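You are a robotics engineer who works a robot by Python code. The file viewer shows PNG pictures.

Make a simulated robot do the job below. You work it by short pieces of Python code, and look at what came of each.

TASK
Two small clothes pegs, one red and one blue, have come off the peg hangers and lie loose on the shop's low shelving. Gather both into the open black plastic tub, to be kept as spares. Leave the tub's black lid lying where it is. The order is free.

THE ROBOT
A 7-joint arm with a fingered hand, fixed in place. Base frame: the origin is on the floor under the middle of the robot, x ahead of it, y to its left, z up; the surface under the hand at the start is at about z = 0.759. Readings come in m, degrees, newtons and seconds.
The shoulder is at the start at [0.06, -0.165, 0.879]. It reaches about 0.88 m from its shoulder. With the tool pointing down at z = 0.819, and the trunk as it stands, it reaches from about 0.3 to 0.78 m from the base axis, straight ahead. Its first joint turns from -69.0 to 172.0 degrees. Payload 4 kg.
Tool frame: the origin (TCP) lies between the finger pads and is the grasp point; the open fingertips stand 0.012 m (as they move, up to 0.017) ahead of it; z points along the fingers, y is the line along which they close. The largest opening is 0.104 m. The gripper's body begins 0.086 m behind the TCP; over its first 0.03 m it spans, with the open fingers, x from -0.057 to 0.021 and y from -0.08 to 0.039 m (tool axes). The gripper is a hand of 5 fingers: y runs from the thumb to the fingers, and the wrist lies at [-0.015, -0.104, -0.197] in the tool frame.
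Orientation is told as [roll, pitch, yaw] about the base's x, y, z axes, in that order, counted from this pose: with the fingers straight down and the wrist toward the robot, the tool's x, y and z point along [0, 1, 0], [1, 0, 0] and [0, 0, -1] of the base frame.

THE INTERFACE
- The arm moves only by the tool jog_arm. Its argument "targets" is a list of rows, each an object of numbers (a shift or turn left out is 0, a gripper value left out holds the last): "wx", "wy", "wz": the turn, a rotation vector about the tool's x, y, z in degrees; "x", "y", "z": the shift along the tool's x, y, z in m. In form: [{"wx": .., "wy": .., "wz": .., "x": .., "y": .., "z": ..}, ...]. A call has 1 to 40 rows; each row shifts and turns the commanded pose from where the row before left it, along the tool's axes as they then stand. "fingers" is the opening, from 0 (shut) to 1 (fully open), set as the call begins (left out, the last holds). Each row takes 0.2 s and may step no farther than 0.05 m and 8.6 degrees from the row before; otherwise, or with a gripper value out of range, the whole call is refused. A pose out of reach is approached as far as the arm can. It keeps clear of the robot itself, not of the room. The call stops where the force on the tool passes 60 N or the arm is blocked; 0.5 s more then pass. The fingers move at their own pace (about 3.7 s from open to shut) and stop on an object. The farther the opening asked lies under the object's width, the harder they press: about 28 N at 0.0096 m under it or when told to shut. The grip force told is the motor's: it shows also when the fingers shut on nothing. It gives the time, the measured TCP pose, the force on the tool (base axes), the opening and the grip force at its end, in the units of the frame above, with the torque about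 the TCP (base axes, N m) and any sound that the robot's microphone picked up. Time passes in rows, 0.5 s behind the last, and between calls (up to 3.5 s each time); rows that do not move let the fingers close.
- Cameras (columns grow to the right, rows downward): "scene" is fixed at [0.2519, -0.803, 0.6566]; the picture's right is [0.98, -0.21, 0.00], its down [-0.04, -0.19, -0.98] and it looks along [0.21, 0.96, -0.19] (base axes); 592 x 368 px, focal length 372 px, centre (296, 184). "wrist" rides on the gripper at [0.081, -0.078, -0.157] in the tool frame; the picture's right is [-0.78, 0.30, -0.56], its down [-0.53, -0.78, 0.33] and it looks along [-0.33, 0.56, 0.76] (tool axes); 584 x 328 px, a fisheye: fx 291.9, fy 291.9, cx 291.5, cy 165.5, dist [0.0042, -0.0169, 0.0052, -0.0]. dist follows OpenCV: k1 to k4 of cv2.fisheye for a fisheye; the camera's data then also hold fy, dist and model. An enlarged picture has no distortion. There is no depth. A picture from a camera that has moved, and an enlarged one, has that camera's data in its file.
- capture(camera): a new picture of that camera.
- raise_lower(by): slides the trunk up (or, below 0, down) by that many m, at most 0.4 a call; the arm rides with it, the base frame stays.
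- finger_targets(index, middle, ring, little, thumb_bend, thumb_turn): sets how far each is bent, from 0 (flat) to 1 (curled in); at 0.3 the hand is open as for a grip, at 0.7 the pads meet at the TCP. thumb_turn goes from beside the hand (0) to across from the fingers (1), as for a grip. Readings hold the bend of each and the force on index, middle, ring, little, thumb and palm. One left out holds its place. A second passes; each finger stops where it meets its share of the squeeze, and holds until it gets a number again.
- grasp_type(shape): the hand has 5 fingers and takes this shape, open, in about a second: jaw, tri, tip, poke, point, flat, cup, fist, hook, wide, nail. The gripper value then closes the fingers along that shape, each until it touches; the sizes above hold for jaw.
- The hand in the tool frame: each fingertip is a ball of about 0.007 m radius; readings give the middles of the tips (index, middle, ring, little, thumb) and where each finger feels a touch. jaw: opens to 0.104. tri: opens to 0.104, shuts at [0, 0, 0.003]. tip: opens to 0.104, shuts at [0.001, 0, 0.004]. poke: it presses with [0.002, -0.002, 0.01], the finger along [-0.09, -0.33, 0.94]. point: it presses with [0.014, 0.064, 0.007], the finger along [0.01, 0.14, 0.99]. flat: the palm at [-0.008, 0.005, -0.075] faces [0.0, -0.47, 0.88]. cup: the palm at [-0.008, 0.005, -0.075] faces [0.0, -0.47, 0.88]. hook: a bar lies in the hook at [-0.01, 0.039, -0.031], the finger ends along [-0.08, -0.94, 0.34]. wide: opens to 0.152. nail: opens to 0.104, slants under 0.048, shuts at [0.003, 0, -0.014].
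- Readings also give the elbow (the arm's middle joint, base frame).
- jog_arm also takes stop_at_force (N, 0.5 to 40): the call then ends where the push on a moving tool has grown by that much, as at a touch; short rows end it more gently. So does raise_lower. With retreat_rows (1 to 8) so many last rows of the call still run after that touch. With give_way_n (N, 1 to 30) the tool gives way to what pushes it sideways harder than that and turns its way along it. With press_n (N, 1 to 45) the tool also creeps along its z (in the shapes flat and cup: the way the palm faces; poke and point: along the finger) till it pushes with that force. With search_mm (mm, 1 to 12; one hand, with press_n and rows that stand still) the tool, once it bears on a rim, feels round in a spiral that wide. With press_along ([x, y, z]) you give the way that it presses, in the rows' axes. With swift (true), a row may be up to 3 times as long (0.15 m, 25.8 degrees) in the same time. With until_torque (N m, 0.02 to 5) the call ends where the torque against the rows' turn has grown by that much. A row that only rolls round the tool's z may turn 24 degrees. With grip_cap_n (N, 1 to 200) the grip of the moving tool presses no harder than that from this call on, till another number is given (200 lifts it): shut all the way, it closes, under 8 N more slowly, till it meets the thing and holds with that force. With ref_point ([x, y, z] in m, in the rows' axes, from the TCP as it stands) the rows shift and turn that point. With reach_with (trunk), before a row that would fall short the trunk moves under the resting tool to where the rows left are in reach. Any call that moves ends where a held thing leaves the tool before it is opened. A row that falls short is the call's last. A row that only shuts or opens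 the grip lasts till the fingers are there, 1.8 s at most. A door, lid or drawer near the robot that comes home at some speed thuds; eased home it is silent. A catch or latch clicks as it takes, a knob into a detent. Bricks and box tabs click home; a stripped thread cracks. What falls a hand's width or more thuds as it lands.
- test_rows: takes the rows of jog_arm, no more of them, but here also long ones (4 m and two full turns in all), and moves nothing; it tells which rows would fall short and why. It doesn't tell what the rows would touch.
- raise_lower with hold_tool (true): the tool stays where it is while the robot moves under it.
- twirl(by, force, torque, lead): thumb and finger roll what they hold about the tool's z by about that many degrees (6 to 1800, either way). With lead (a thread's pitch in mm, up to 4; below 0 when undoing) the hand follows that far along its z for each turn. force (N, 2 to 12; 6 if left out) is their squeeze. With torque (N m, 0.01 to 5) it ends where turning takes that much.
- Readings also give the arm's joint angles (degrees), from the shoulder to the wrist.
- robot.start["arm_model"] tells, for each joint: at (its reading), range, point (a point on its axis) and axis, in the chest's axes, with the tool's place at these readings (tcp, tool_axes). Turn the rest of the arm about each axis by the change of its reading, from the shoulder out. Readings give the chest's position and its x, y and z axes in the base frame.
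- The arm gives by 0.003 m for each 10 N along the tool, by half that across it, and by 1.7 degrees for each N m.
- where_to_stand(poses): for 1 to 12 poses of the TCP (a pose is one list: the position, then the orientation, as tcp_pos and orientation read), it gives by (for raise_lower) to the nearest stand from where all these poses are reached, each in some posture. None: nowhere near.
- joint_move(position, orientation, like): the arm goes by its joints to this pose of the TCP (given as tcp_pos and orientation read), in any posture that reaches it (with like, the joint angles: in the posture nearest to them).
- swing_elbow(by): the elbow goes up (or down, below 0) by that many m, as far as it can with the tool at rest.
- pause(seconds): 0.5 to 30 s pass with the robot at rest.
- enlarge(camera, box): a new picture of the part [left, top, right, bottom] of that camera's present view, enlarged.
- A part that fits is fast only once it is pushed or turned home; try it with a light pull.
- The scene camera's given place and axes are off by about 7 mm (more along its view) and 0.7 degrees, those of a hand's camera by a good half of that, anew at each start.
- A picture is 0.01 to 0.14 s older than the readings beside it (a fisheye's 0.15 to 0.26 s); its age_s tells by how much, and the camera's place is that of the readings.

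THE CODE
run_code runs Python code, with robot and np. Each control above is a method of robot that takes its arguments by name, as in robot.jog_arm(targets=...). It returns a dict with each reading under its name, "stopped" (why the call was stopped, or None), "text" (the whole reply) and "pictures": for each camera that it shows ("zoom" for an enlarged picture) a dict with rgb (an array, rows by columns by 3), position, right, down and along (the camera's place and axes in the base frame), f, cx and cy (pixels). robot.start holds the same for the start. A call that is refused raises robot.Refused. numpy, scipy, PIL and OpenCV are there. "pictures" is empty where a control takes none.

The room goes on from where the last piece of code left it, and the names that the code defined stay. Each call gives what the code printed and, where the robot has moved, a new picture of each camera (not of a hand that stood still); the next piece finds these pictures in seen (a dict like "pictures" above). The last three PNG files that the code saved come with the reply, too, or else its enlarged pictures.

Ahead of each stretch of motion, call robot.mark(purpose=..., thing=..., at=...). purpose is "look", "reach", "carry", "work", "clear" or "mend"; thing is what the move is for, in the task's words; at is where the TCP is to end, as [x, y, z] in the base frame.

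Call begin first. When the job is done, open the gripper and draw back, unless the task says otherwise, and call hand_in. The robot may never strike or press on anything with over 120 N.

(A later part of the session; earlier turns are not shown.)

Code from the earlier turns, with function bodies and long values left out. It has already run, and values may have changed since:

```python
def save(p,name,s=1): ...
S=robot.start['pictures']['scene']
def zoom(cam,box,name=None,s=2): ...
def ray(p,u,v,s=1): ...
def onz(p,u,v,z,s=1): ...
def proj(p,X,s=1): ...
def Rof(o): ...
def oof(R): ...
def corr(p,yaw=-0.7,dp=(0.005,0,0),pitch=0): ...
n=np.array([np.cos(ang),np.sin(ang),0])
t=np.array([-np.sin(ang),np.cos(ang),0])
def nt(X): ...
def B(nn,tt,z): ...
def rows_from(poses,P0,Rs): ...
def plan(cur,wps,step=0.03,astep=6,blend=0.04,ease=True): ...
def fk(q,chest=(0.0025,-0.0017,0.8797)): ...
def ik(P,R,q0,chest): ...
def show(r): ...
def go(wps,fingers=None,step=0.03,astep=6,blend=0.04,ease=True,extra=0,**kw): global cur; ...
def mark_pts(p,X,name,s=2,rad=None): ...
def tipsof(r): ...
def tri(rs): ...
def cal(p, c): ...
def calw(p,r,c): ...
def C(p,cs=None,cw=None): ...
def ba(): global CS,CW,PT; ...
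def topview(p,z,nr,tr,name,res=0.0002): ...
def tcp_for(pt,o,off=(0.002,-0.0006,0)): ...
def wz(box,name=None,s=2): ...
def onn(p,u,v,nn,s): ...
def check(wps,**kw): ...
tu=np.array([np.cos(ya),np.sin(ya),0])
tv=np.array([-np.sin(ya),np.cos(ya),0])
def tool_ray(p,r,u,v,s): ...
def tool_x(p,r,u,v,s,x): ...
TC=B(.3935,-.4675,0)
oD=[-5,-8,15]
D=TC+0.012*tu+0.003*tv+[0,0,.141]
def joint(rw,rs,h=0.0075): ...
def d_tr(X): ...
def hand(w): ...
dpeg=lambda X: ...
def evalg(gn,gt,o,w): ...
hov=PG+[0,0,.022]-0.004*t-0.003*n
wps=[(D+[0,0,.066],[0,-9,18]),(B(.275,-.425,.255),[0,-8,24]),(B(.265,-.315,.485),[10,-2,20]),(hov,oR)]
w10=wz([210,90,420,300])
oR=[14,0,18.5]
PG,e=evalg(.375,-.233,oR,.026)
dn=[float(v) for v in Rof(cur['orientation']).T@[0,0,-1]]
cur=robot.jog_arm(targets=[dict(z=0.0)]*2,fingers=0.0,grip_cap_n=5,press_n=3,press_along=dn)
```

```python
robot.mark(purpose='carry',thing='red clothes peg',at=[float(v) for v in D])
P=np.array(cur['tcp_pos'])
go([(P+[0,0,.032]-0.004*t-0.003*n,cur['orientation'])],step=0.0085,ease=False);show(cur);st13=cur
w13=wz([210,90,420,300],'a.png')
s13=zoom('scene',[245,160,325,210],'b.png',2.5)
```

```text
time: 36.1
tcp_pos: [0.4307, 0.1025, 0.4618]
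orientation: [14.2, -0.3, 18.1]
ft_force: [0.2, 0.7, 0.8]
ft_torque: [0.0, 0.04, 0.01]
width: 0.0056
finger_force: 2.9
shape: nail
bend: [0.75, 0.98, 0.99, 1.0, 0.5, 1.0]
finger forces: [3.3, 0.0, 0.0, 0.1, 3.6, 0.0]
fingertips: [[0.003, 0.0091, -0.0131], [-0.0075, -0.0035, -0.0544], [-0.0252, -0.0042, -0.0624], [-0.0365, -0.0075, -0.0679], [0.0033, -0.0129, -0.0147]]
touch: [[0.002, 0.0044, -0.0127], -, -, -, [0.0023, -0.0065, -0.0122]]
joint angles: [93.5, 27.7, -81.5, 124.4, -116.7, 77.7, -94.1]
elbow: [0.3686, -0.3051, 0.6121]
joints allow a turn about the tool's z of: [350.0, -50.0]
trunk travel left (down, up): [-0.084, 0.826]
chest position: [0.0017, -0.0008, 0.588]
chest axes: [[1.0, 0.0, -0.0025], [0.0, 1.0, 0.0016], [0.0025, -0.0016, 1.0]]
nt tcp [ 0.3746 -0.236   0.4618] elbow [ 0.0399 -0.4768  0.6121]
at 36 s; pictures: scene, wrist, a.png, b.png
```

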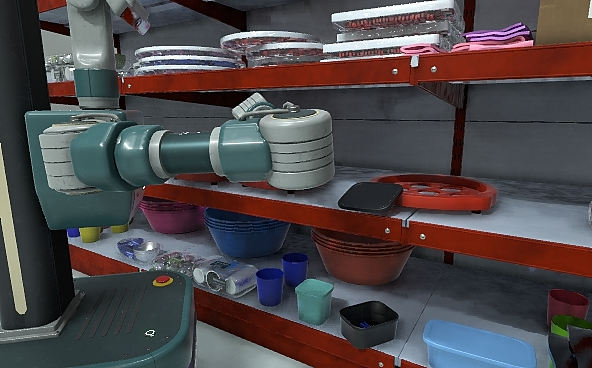

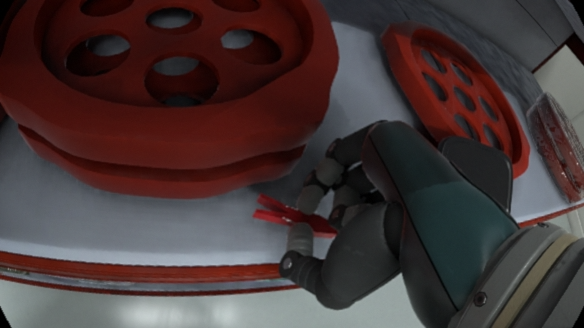

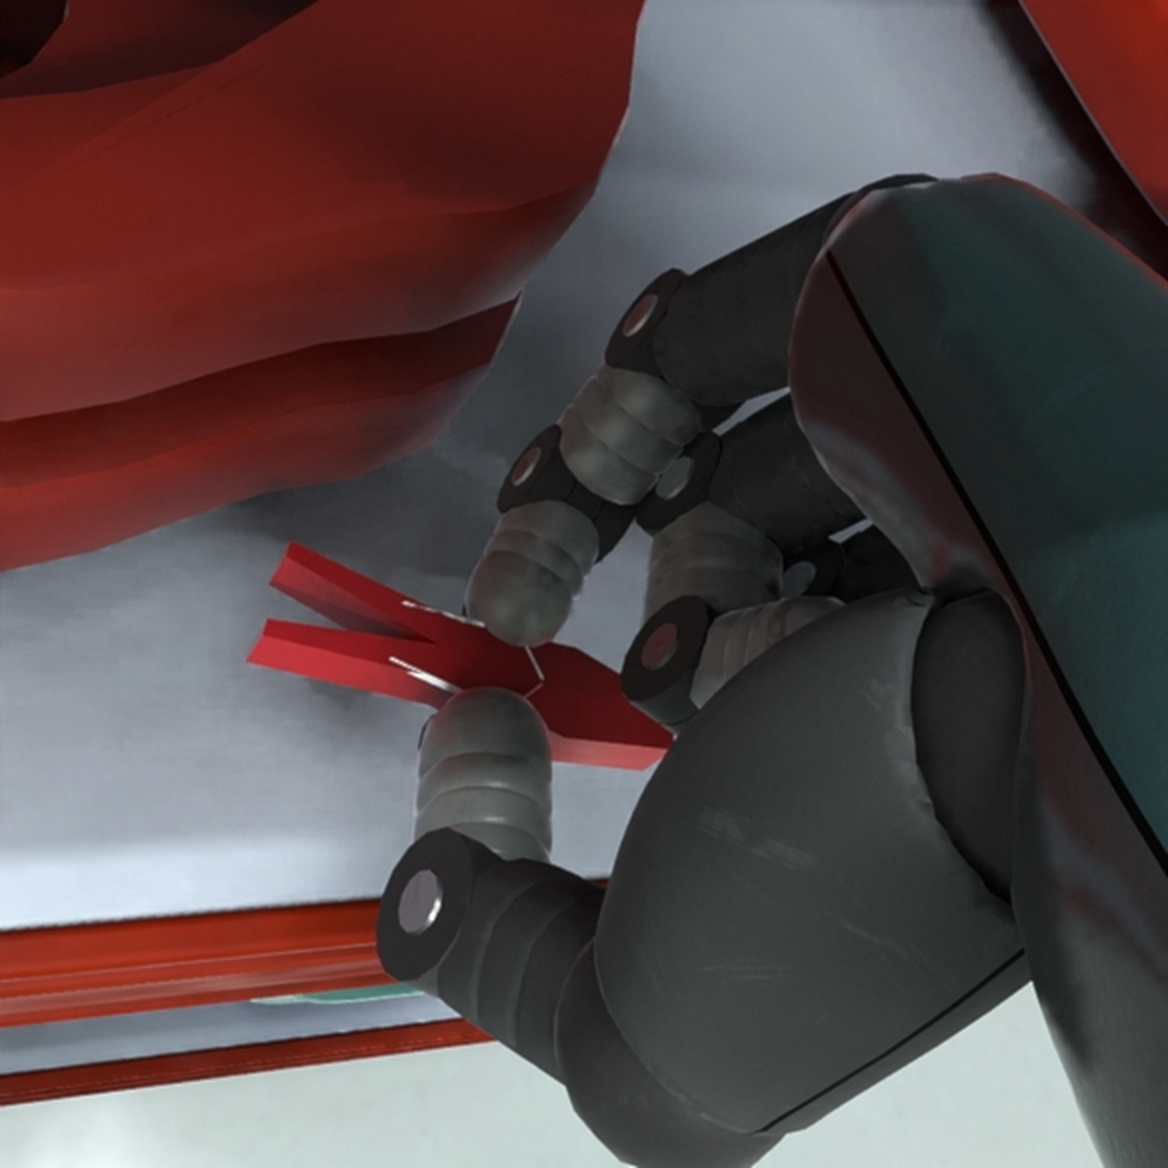

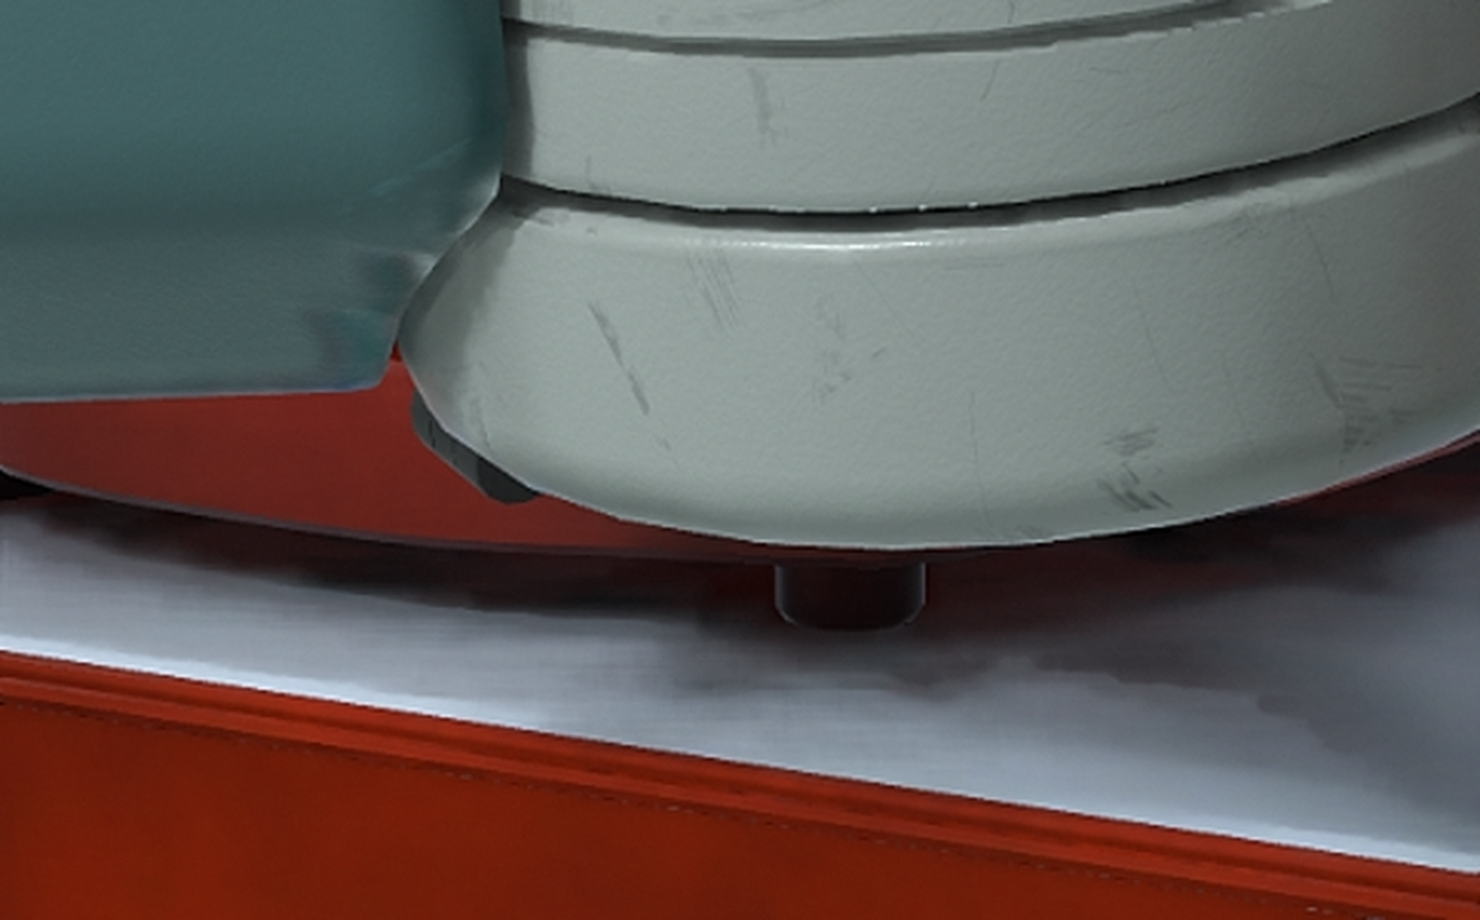

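```python
H2=TC+0.011*tu+0.003*tv+[0,0,.194]
wps=[(B(.265,-.325,.472),[8,-2,22]),(B(.275,-.425,.245),[0,-8,24]),(H2,[0,-9,17])]
rows,_=plan(cur,wps);tr_=robot.test_rows(targets=rows)['text'];print(tr_)
assert tr_.startswith('every row')
go(wps,step=0.03);show(cur);st14=cur
w14=wz([170,90,400,320],'a.png')
s14=zoom('scene',[320,265,440,355],'b.png',2.5)
```

```text
every row is in reach
fingertips at the last pose, as now bent (base frame): [[0.623, -0.034, 0.208], [0.61, -0.051, 0.247], [0.612, -0.068, 0.254], [0.612, -0.079, 0.26], [0.602, -0.041, 0.207]]
time: 40.6
tcp_pos: [0.6171, -0.0394, 0.1943]
orientation: [-0.1, -8.7, 17.6]
ft_force: [0.6, -1.2, 0.2]
ft_torque: [0.03, 0.01, 0.0]
width: 0.0055
finger_force: 2.9
shape: nail
bend: [0.75, 0.98, 1.0, 1.0, 0.5, 1.0]
finger forces: [3.4, 0.0, 0.1, 0.0, 3.6, 0.0]
fingertips: [[0.003, 0.0091, -0.0131], [-0.0081, -0.0026, -0.0551], [-0.0247, -0.0066, -0.062], [-0.0373, -0.0068, -0.0683], [0.0023, -0.0138, -0.015]]
touch: [[0.0019, 0.0027, -0.0119], -, -, -, [0.0022, -0.007, -0.0141]]
joint angles: [65.2, 35.5, -92.2, 91.3, -153.5, 45.4, -115.8]
elbow: [0.3227, -0.3454, 0.4683]
joints allow a turn about the tool's z of: [160.0, -30.0]
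trunk travel left (down, up): [-0.084, 0.826]
chest position: [0.0019, -0.0012, 0.5883]
chest axes: [[1.0, 0.0, -0.0028], [0.0, 1.0, 0.0021], [0.0028, -0.0021, 1.0]]
nt tcp [ 0.4036 -0.4685  0.1943] elbow [-0.021  -0.4722  0.4683]
at 41 s; pictures: scene, wrist, a.png, b.png
```

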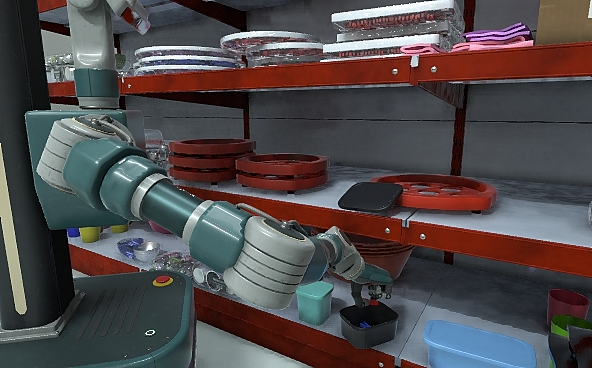

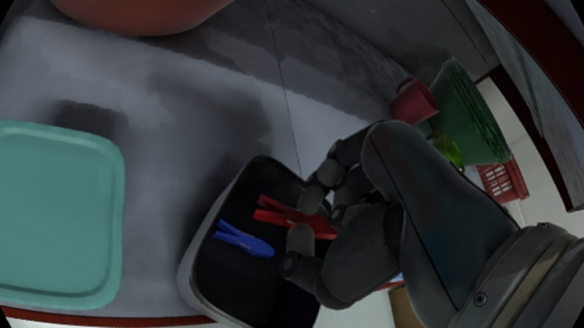

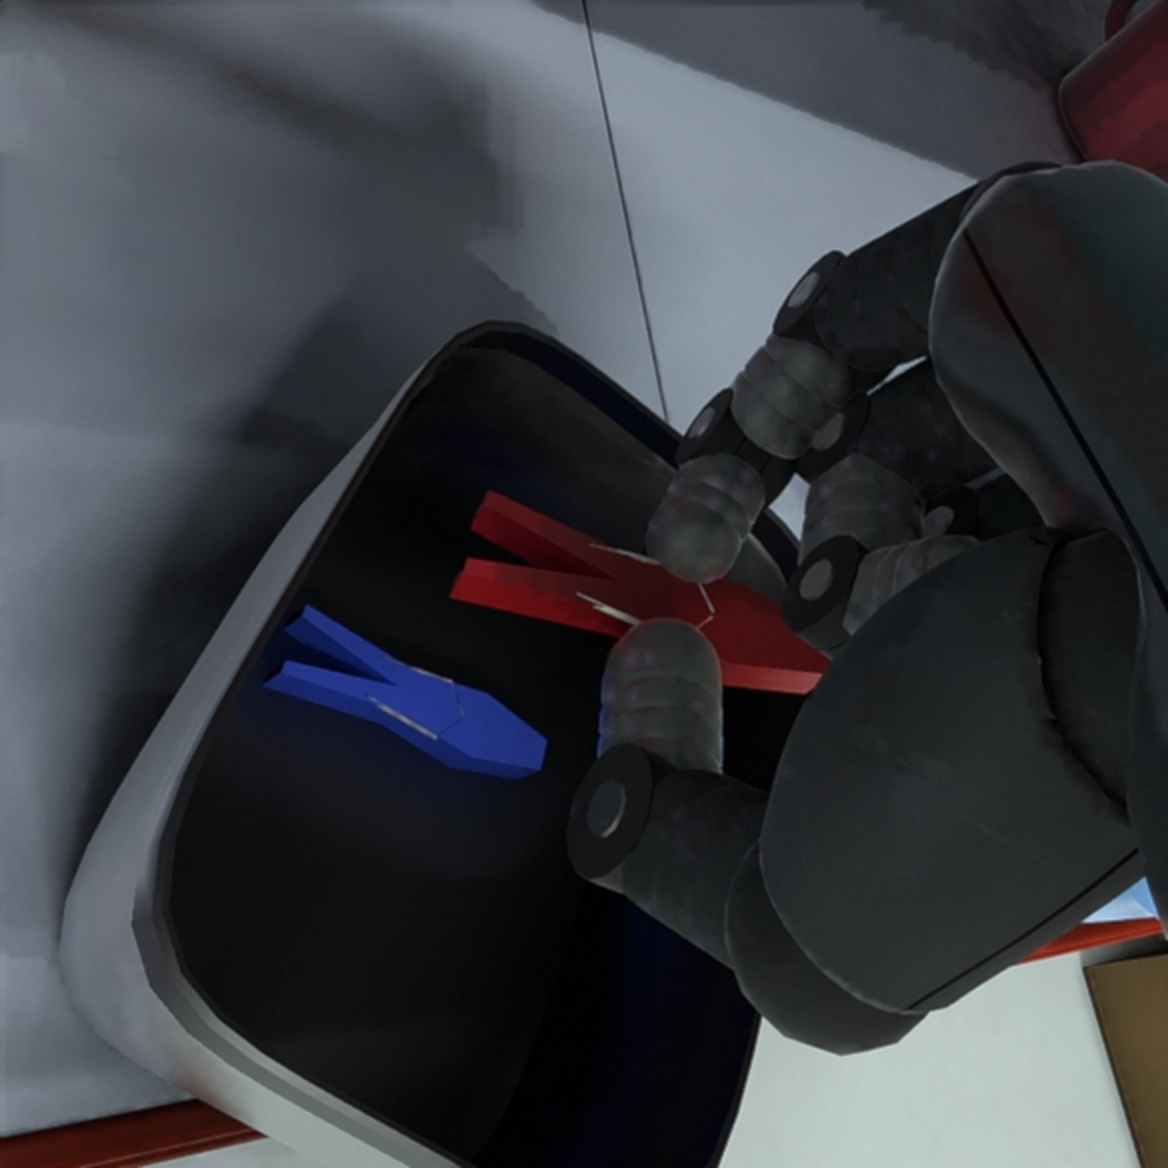

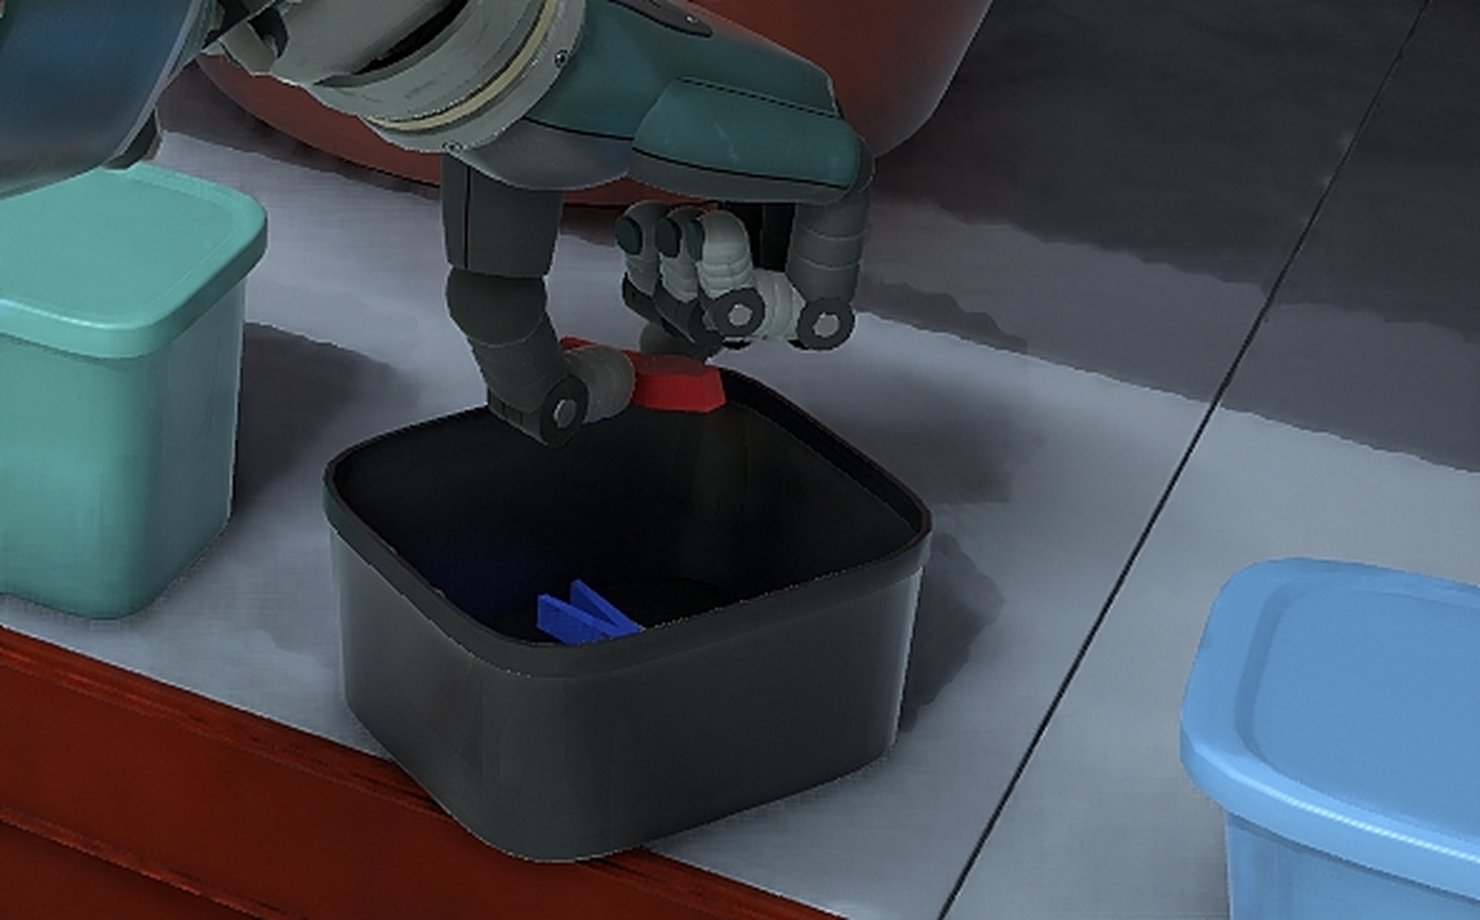

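```python
D2=TC+0.014*tu+0.002*tv+[0,0,.141]
robot.mark(purpose='carry',thing='red clothes peg',at=[float(v) for v in D2])
go([(D2+[0,0,.03],oD),(D2,oD)],step=0.01,ease=False,stop_at_force=3);show(cur)
if not cur['stopped']:
    robot.mark(purpose='clear',thing='red clothes peg',at=[float(v) for v in B(.25,-.425,.27)])
    cur=robot.jog_arm(targets=[dict(z=0.0)],fingers=0.21);show(cur)
w15=wz([150,60,410,320],'a.png')
s15=zoom('scene',[320,265,440,355],'b.png',2.5)
```

```text
time: 43.2
tcp_pos: [0.6224, -0.0412, 0.1401]
orientation: [-4.7, -8.0, 14.9]
ft_force: [-0.9, 1.3, 0.7]
ft_torque: [-0.05, 0.01, 0.0]
width: 0.0056
finger_force: 2.9
shape: nail
bend: [0.75, 0.98, 0.99, 1.0, 0.5, 1.0]
finger forces: [3.5, 0.0, 0.0, 0.1, 3.7, 0.0]
fingertips: [[0.003, 0.0091, -0.0131], [-0.0077, -0.003, -0.0533], [-0.025, -0.0062, -0.061], [-0.0367, -0.0071, -0.067], [0.0038, -0.0132, -0.0145]]
touch: [[0.0021, 0.0025, -0.0126], -, -, -, [0.0017, -0.0069, -0.0131]]
joint angles: [60.6, 30.2, -93.3, 83.8, -161.6, 47.5, -111.5]
elbow: [0.3248, -0.3195, 0.4391]
joints allow a turn about the tool's z of: [130.0, -30.0]
trunk travel left (down, up): [-0.084, 0.826]
chest position: [0.0019, -0.0011, 0.5883]
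chest axes: [[1.0, 0.0, -0.0028], [0.0, 1.0, 0.002], [0.0028, -0.002, 1.0]]
nt tcp [ 0.406  -0.4735  0.1401] elbow [-0.001  -0.4556  0.4391]
time: 44.7
tcp_pos: [0.6214, -0.0423, 0.141]
orientation: [-5.0, -7.9, 14.9]
ft_force: [0.3, 0.0, 0.8]
mean force: [-0.23, -0.35, 0.15]
ft_torque: [0.03, 0.02, -0.02]
width: 0.0214
finger_force: 0.1
shape: nail
bend: [0.72, 0.93, 0.96, 0.97, 0.5, 1.0]
finger forces: [0.1, 0.0, 0.1, 0.0, 0.0, 0.0]
fingertips: [[0.0017, 0.0181, -0.0128], [-0.008, -0.0037, -0.0466], [-0.0249, -0.0059, -0.0564], [-0.0356, -0.0083, -0.0623], [0.0034, -0.0185, -0.0154]]
joint angles: [60.8, 30.1, -93.4, 83.8, -161.2, 47.8, -111.9]
elbow: [0.3241, -0.3162, 0.4374]
joints allow a turn about the tool's z of: [130.0, -30.0]
trunk travel left (down, up): [-0.084, 0.826]
chest position: [0.0019, -0.001, 0.5883]
chest axes: [[1.0, 0.0, -0.0028], [0.0, 1.0, 0.0019], [0.0028, -0.0019, 1.0]]
nt tcp [ 0.4045 -0.4736  0.141 ] elbow [ 0.0008 -0.4528  0.4374]
at 45 s; pictures: scene, wrist, a.png, b.png
```

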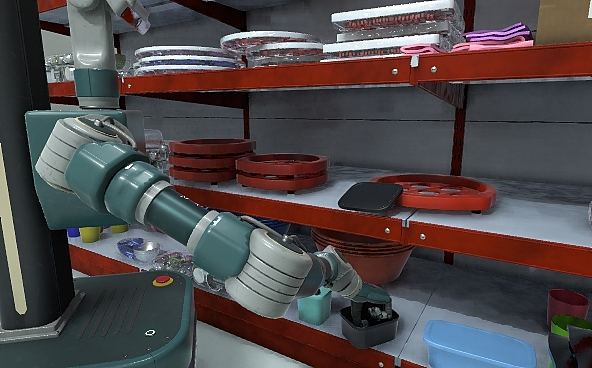

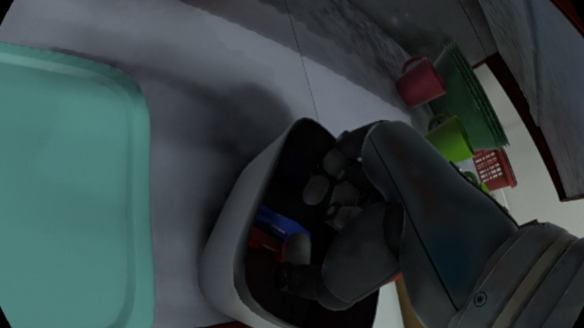

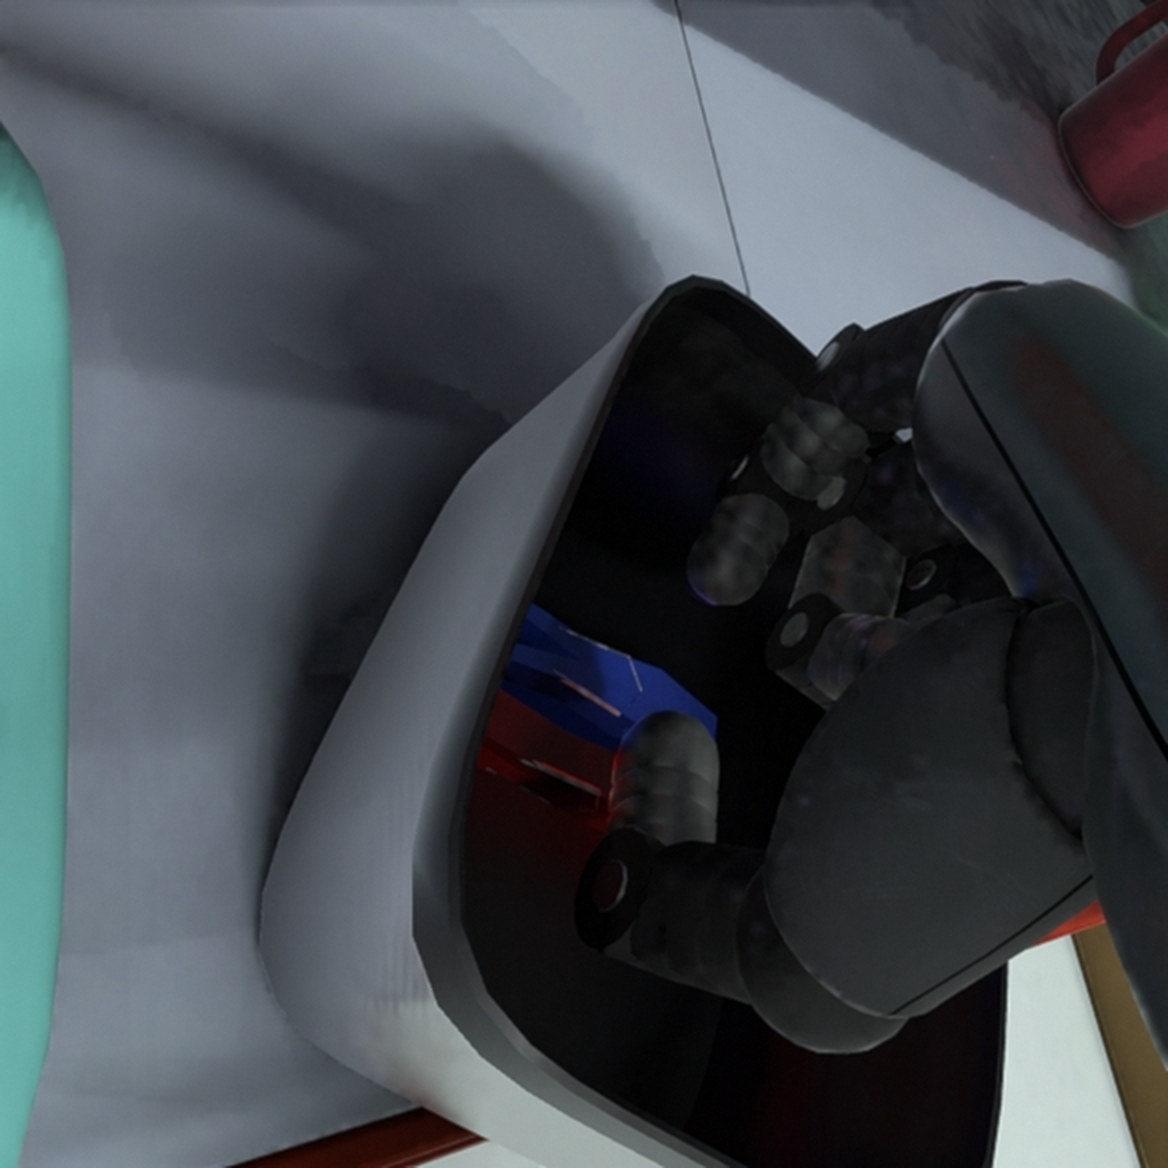

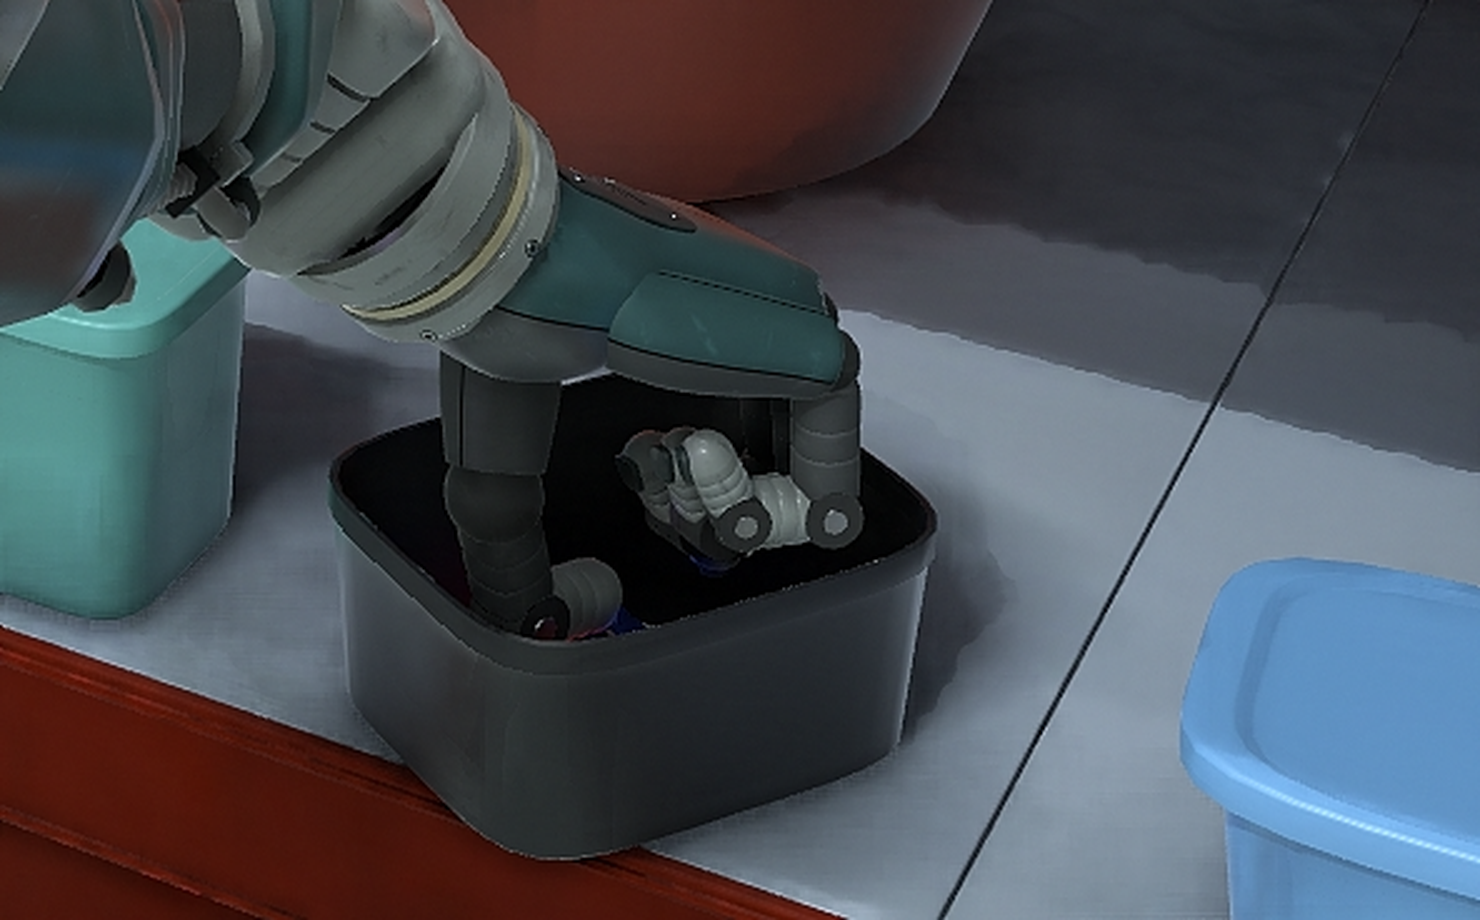

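```python
P=np.array(cur['tcp_pos'])
go([(P-0.003*tu+0.001*tv+[0,0,.008],oD),(P-0.003*tu+0.002*tv+[0,0,.066],[0,-9,18])],step=0.018,blend=0.004);show(cur)
w16=wz([150,120,350,320],'a.png')
go([(B(.25,-.425,.27),[0,-8,24])],fingers=1.0,step=0.025);show(cur)
s16=zoom('scene',[320,275,420,355],'b.png',2.5)
S2=robot.capture(camera='scene')['pictures']['scene']
save(np.vstack([S['rgb'],S2['rgb']]),'c.png',2)
```

```text
time: 46.3
tcp_pos: [0.6185, -0.0412, 0.2067]
orientation: [-0.1, -9.3, 17.8]
ft_force: [0.5, 0.1, 0.2]
ft_torque: [0.0, 0.02, -0.05]
width: 0.0214
finger_force: 0.1
shape: nail
bend: [0.72, 0.93, 0.95, 0.96, 0.5, 1.0]
finger forces: [0.0, 0.1, 0.0, 0.0, 0.1, 0.0]
fingertips: [[0.0017, 0.0181, -0.0128], [-0.008, -0.0037, -0.0466], [-0.0254, -0.007, -0.0563], [-0.0356, -0.0083, -0.0623], [0.0034, -0.0185, -0.0154]]
joint angles: [66.2, 36.2, -91.9, 92.5, -152.8, 45.8, -116.1]
elbow: [0.3223, -0.3515, 0.4727]
joints allow a turn about the tool's z of: [170.0, -30.0]
trunk travel left (down, up): [-0.084, 0.826]
chest position: [0.0018, -0.0012, 0.5883]
chest axes: [[1.0, 0.0, -0.0028], [0.0, 1.0, 0.0022], [0.0028, -0.0022, 1.0]]
nt tcp [ 0.4033 -0.4707  0.2067] elbow [-0.0256 -0.4762  0.4727]
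time: 48.5
tcp_pos: [0.4799, -0.1179, 0.2712]
orientation: [0.1, -7.9, 24.0]
ft_force: [0.6, 0.4, 0.5]
ft_torque: [0.02, 0.0, 0.04]
width: 0.0978
finger_force: 0.0
shape: nail
bend: [0.32, 0.93, 0.95, 0.96, 0.32, 0.97]
finger forces: [0.1, 0.1, 0.0, 0.0, 0.0, 0.0]
fingertips: [[-0.0008, 0.0538, 0.0032], [-0.008, -0.0037, -0.0466], [-0.0254, -0.007, -0.0563], [-0.0356, -0.0083, -0.0623], [0.0002, -0.06, 0.0026]]
joint angles: [68.1, 63.1, -92.6, 126.1, -150.0, 48.6, -120.2]
elbow: [0.2199, -0.459, 0.5242]
joints allow a turn about the tool's z of: [330.0, -30.0]
trunk travel left (down, up): [-0.084, 0.826]
chest position: [0.0006, -0.0021, 0.5897]
chest axes: [[1.0, 0.0, -0.0019], [0.0, 1.0, 0.0029], [0.0019, -0.0029, 1.0]]
nt tcp [ 0.2515 -0.4254  0.2712] elbow [-0.1741 -0.4783  0.5242]
at 49 s; pictures: scene, wrist, a.png, b.png, c.png
```

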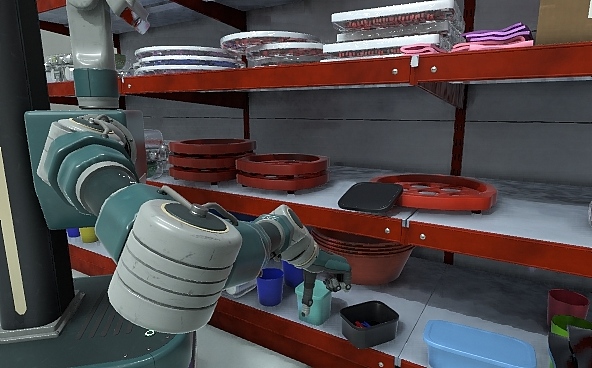

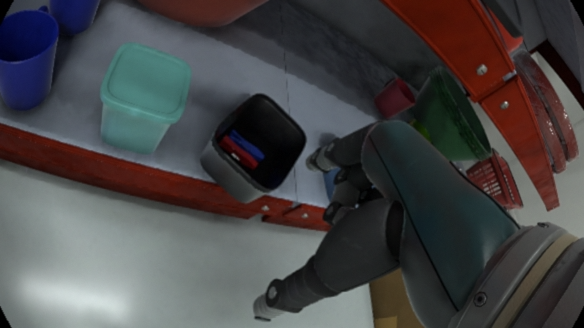

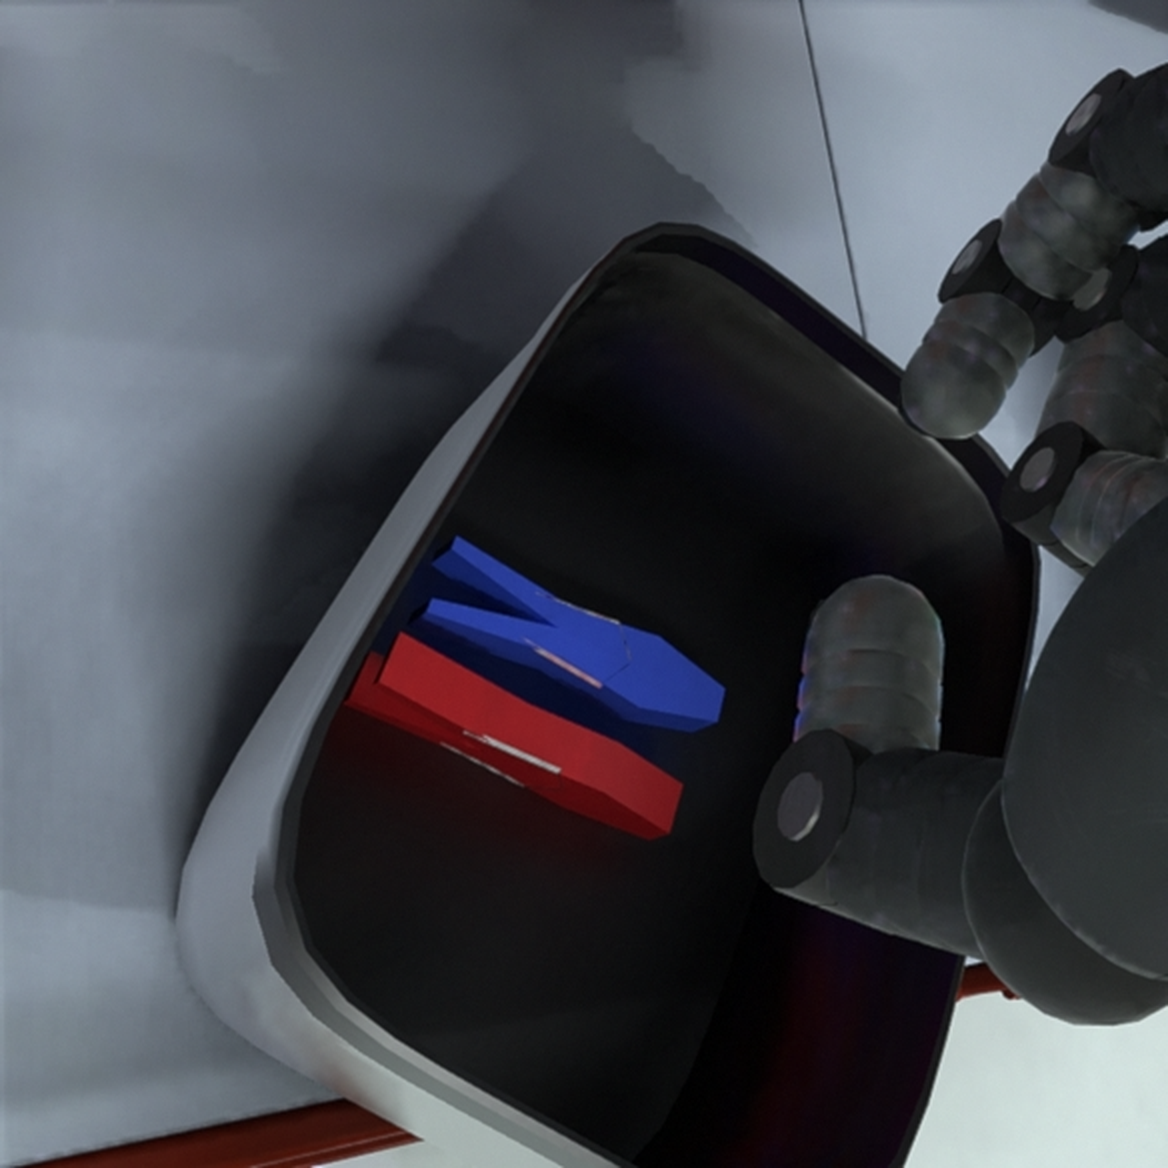

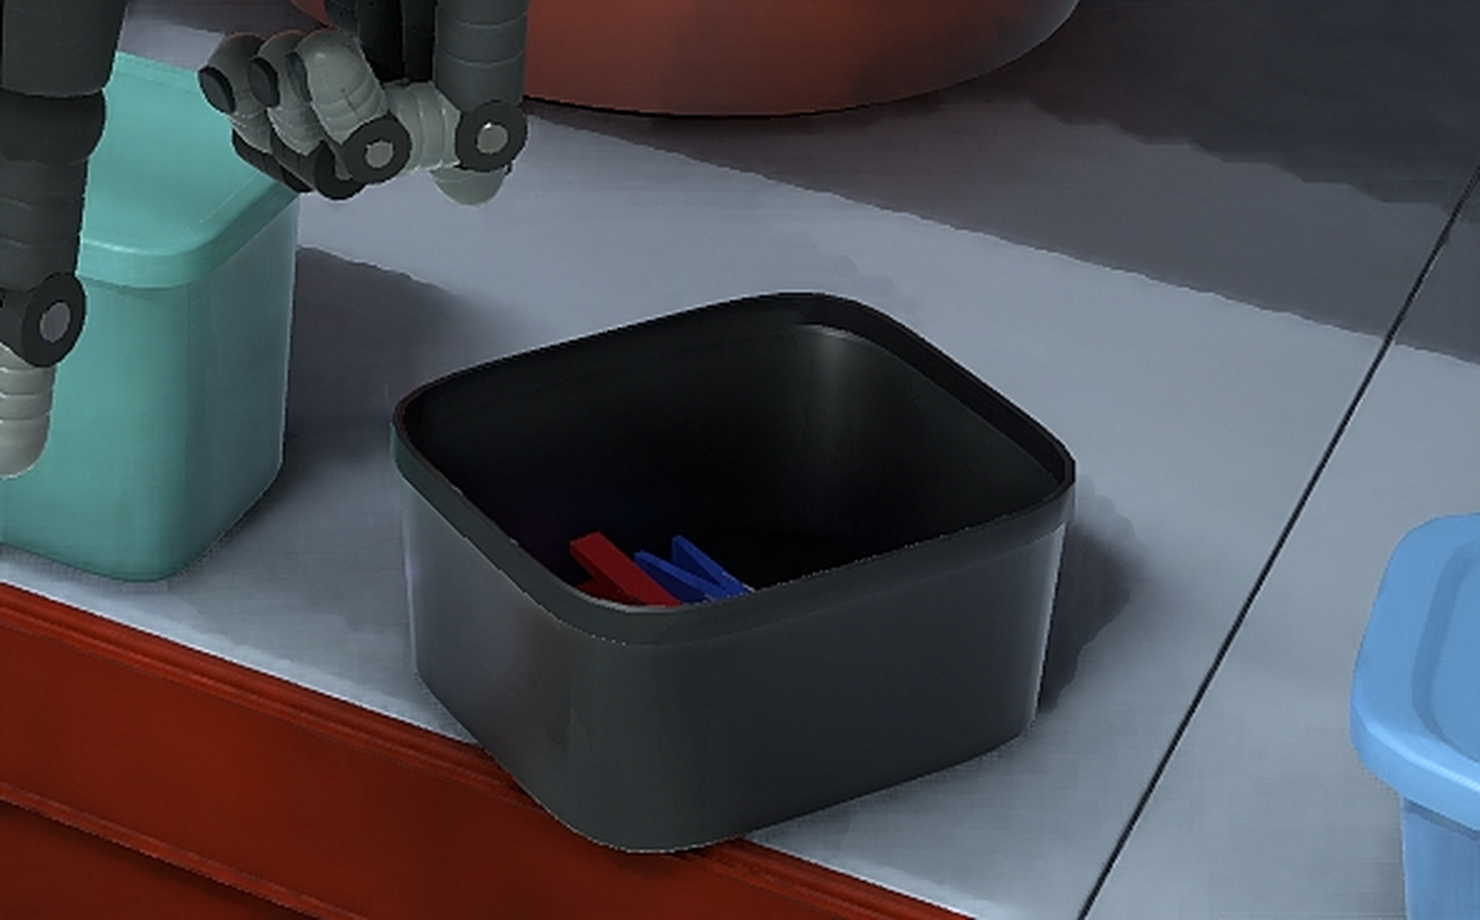

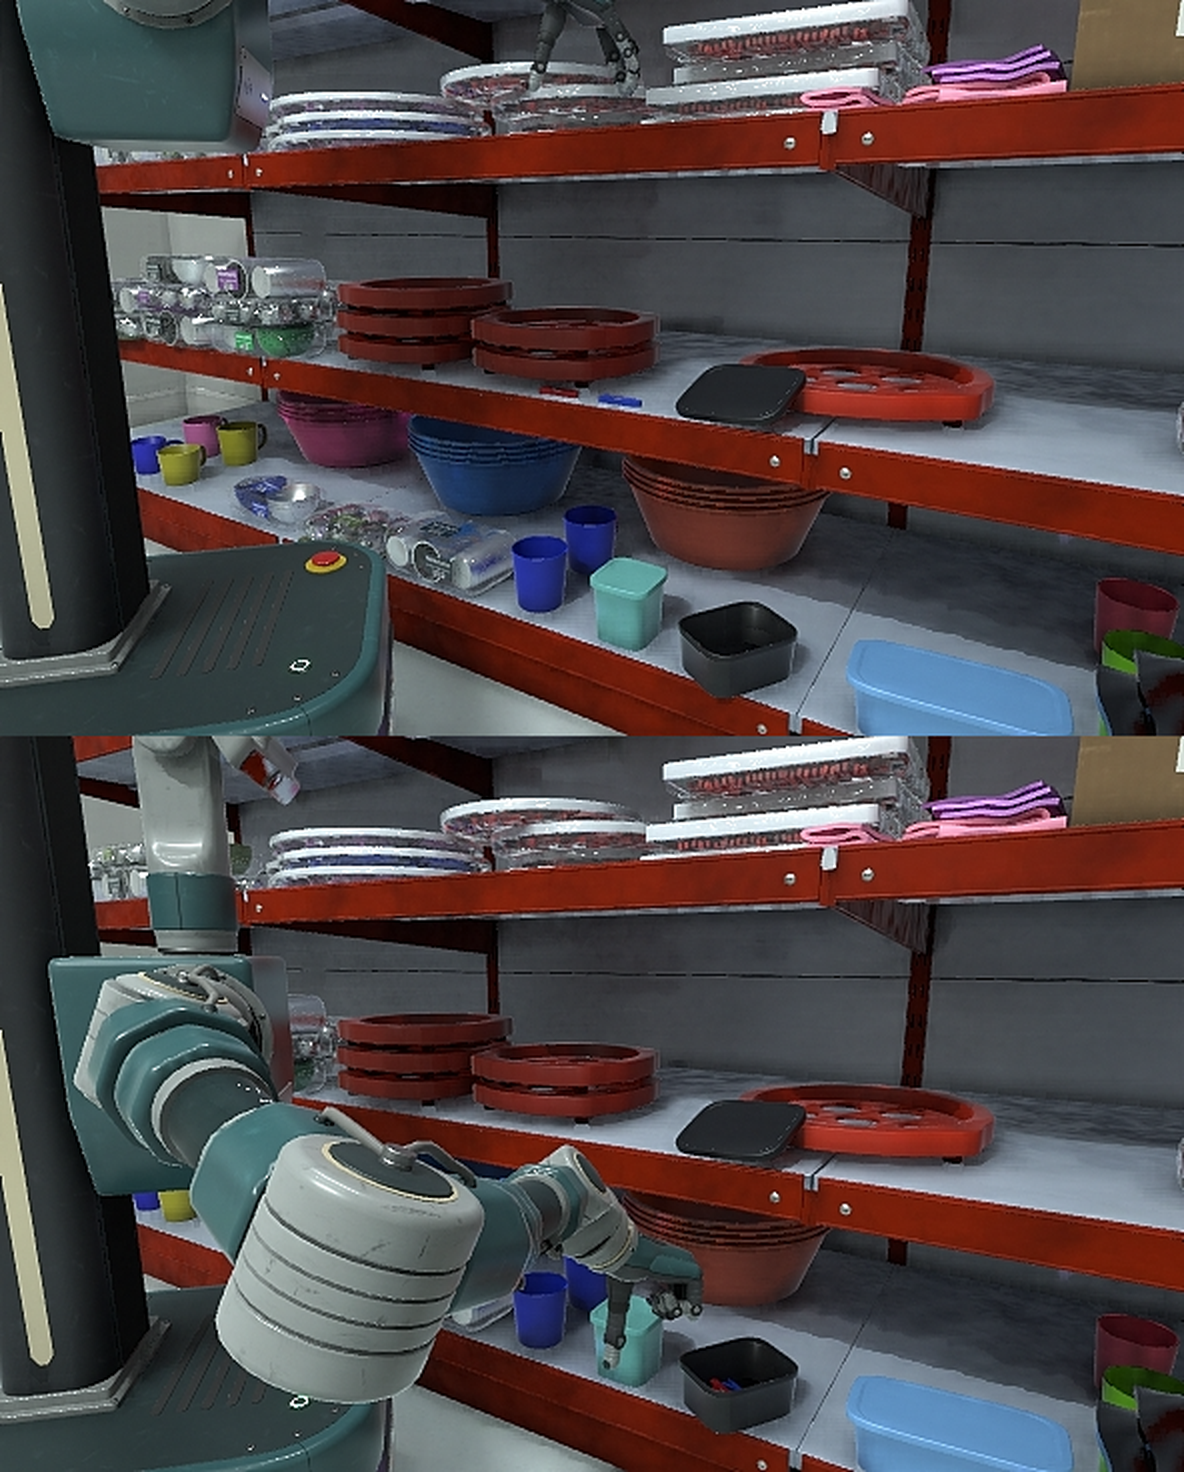

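Request:
hand_in()

```text
Handed in.
```

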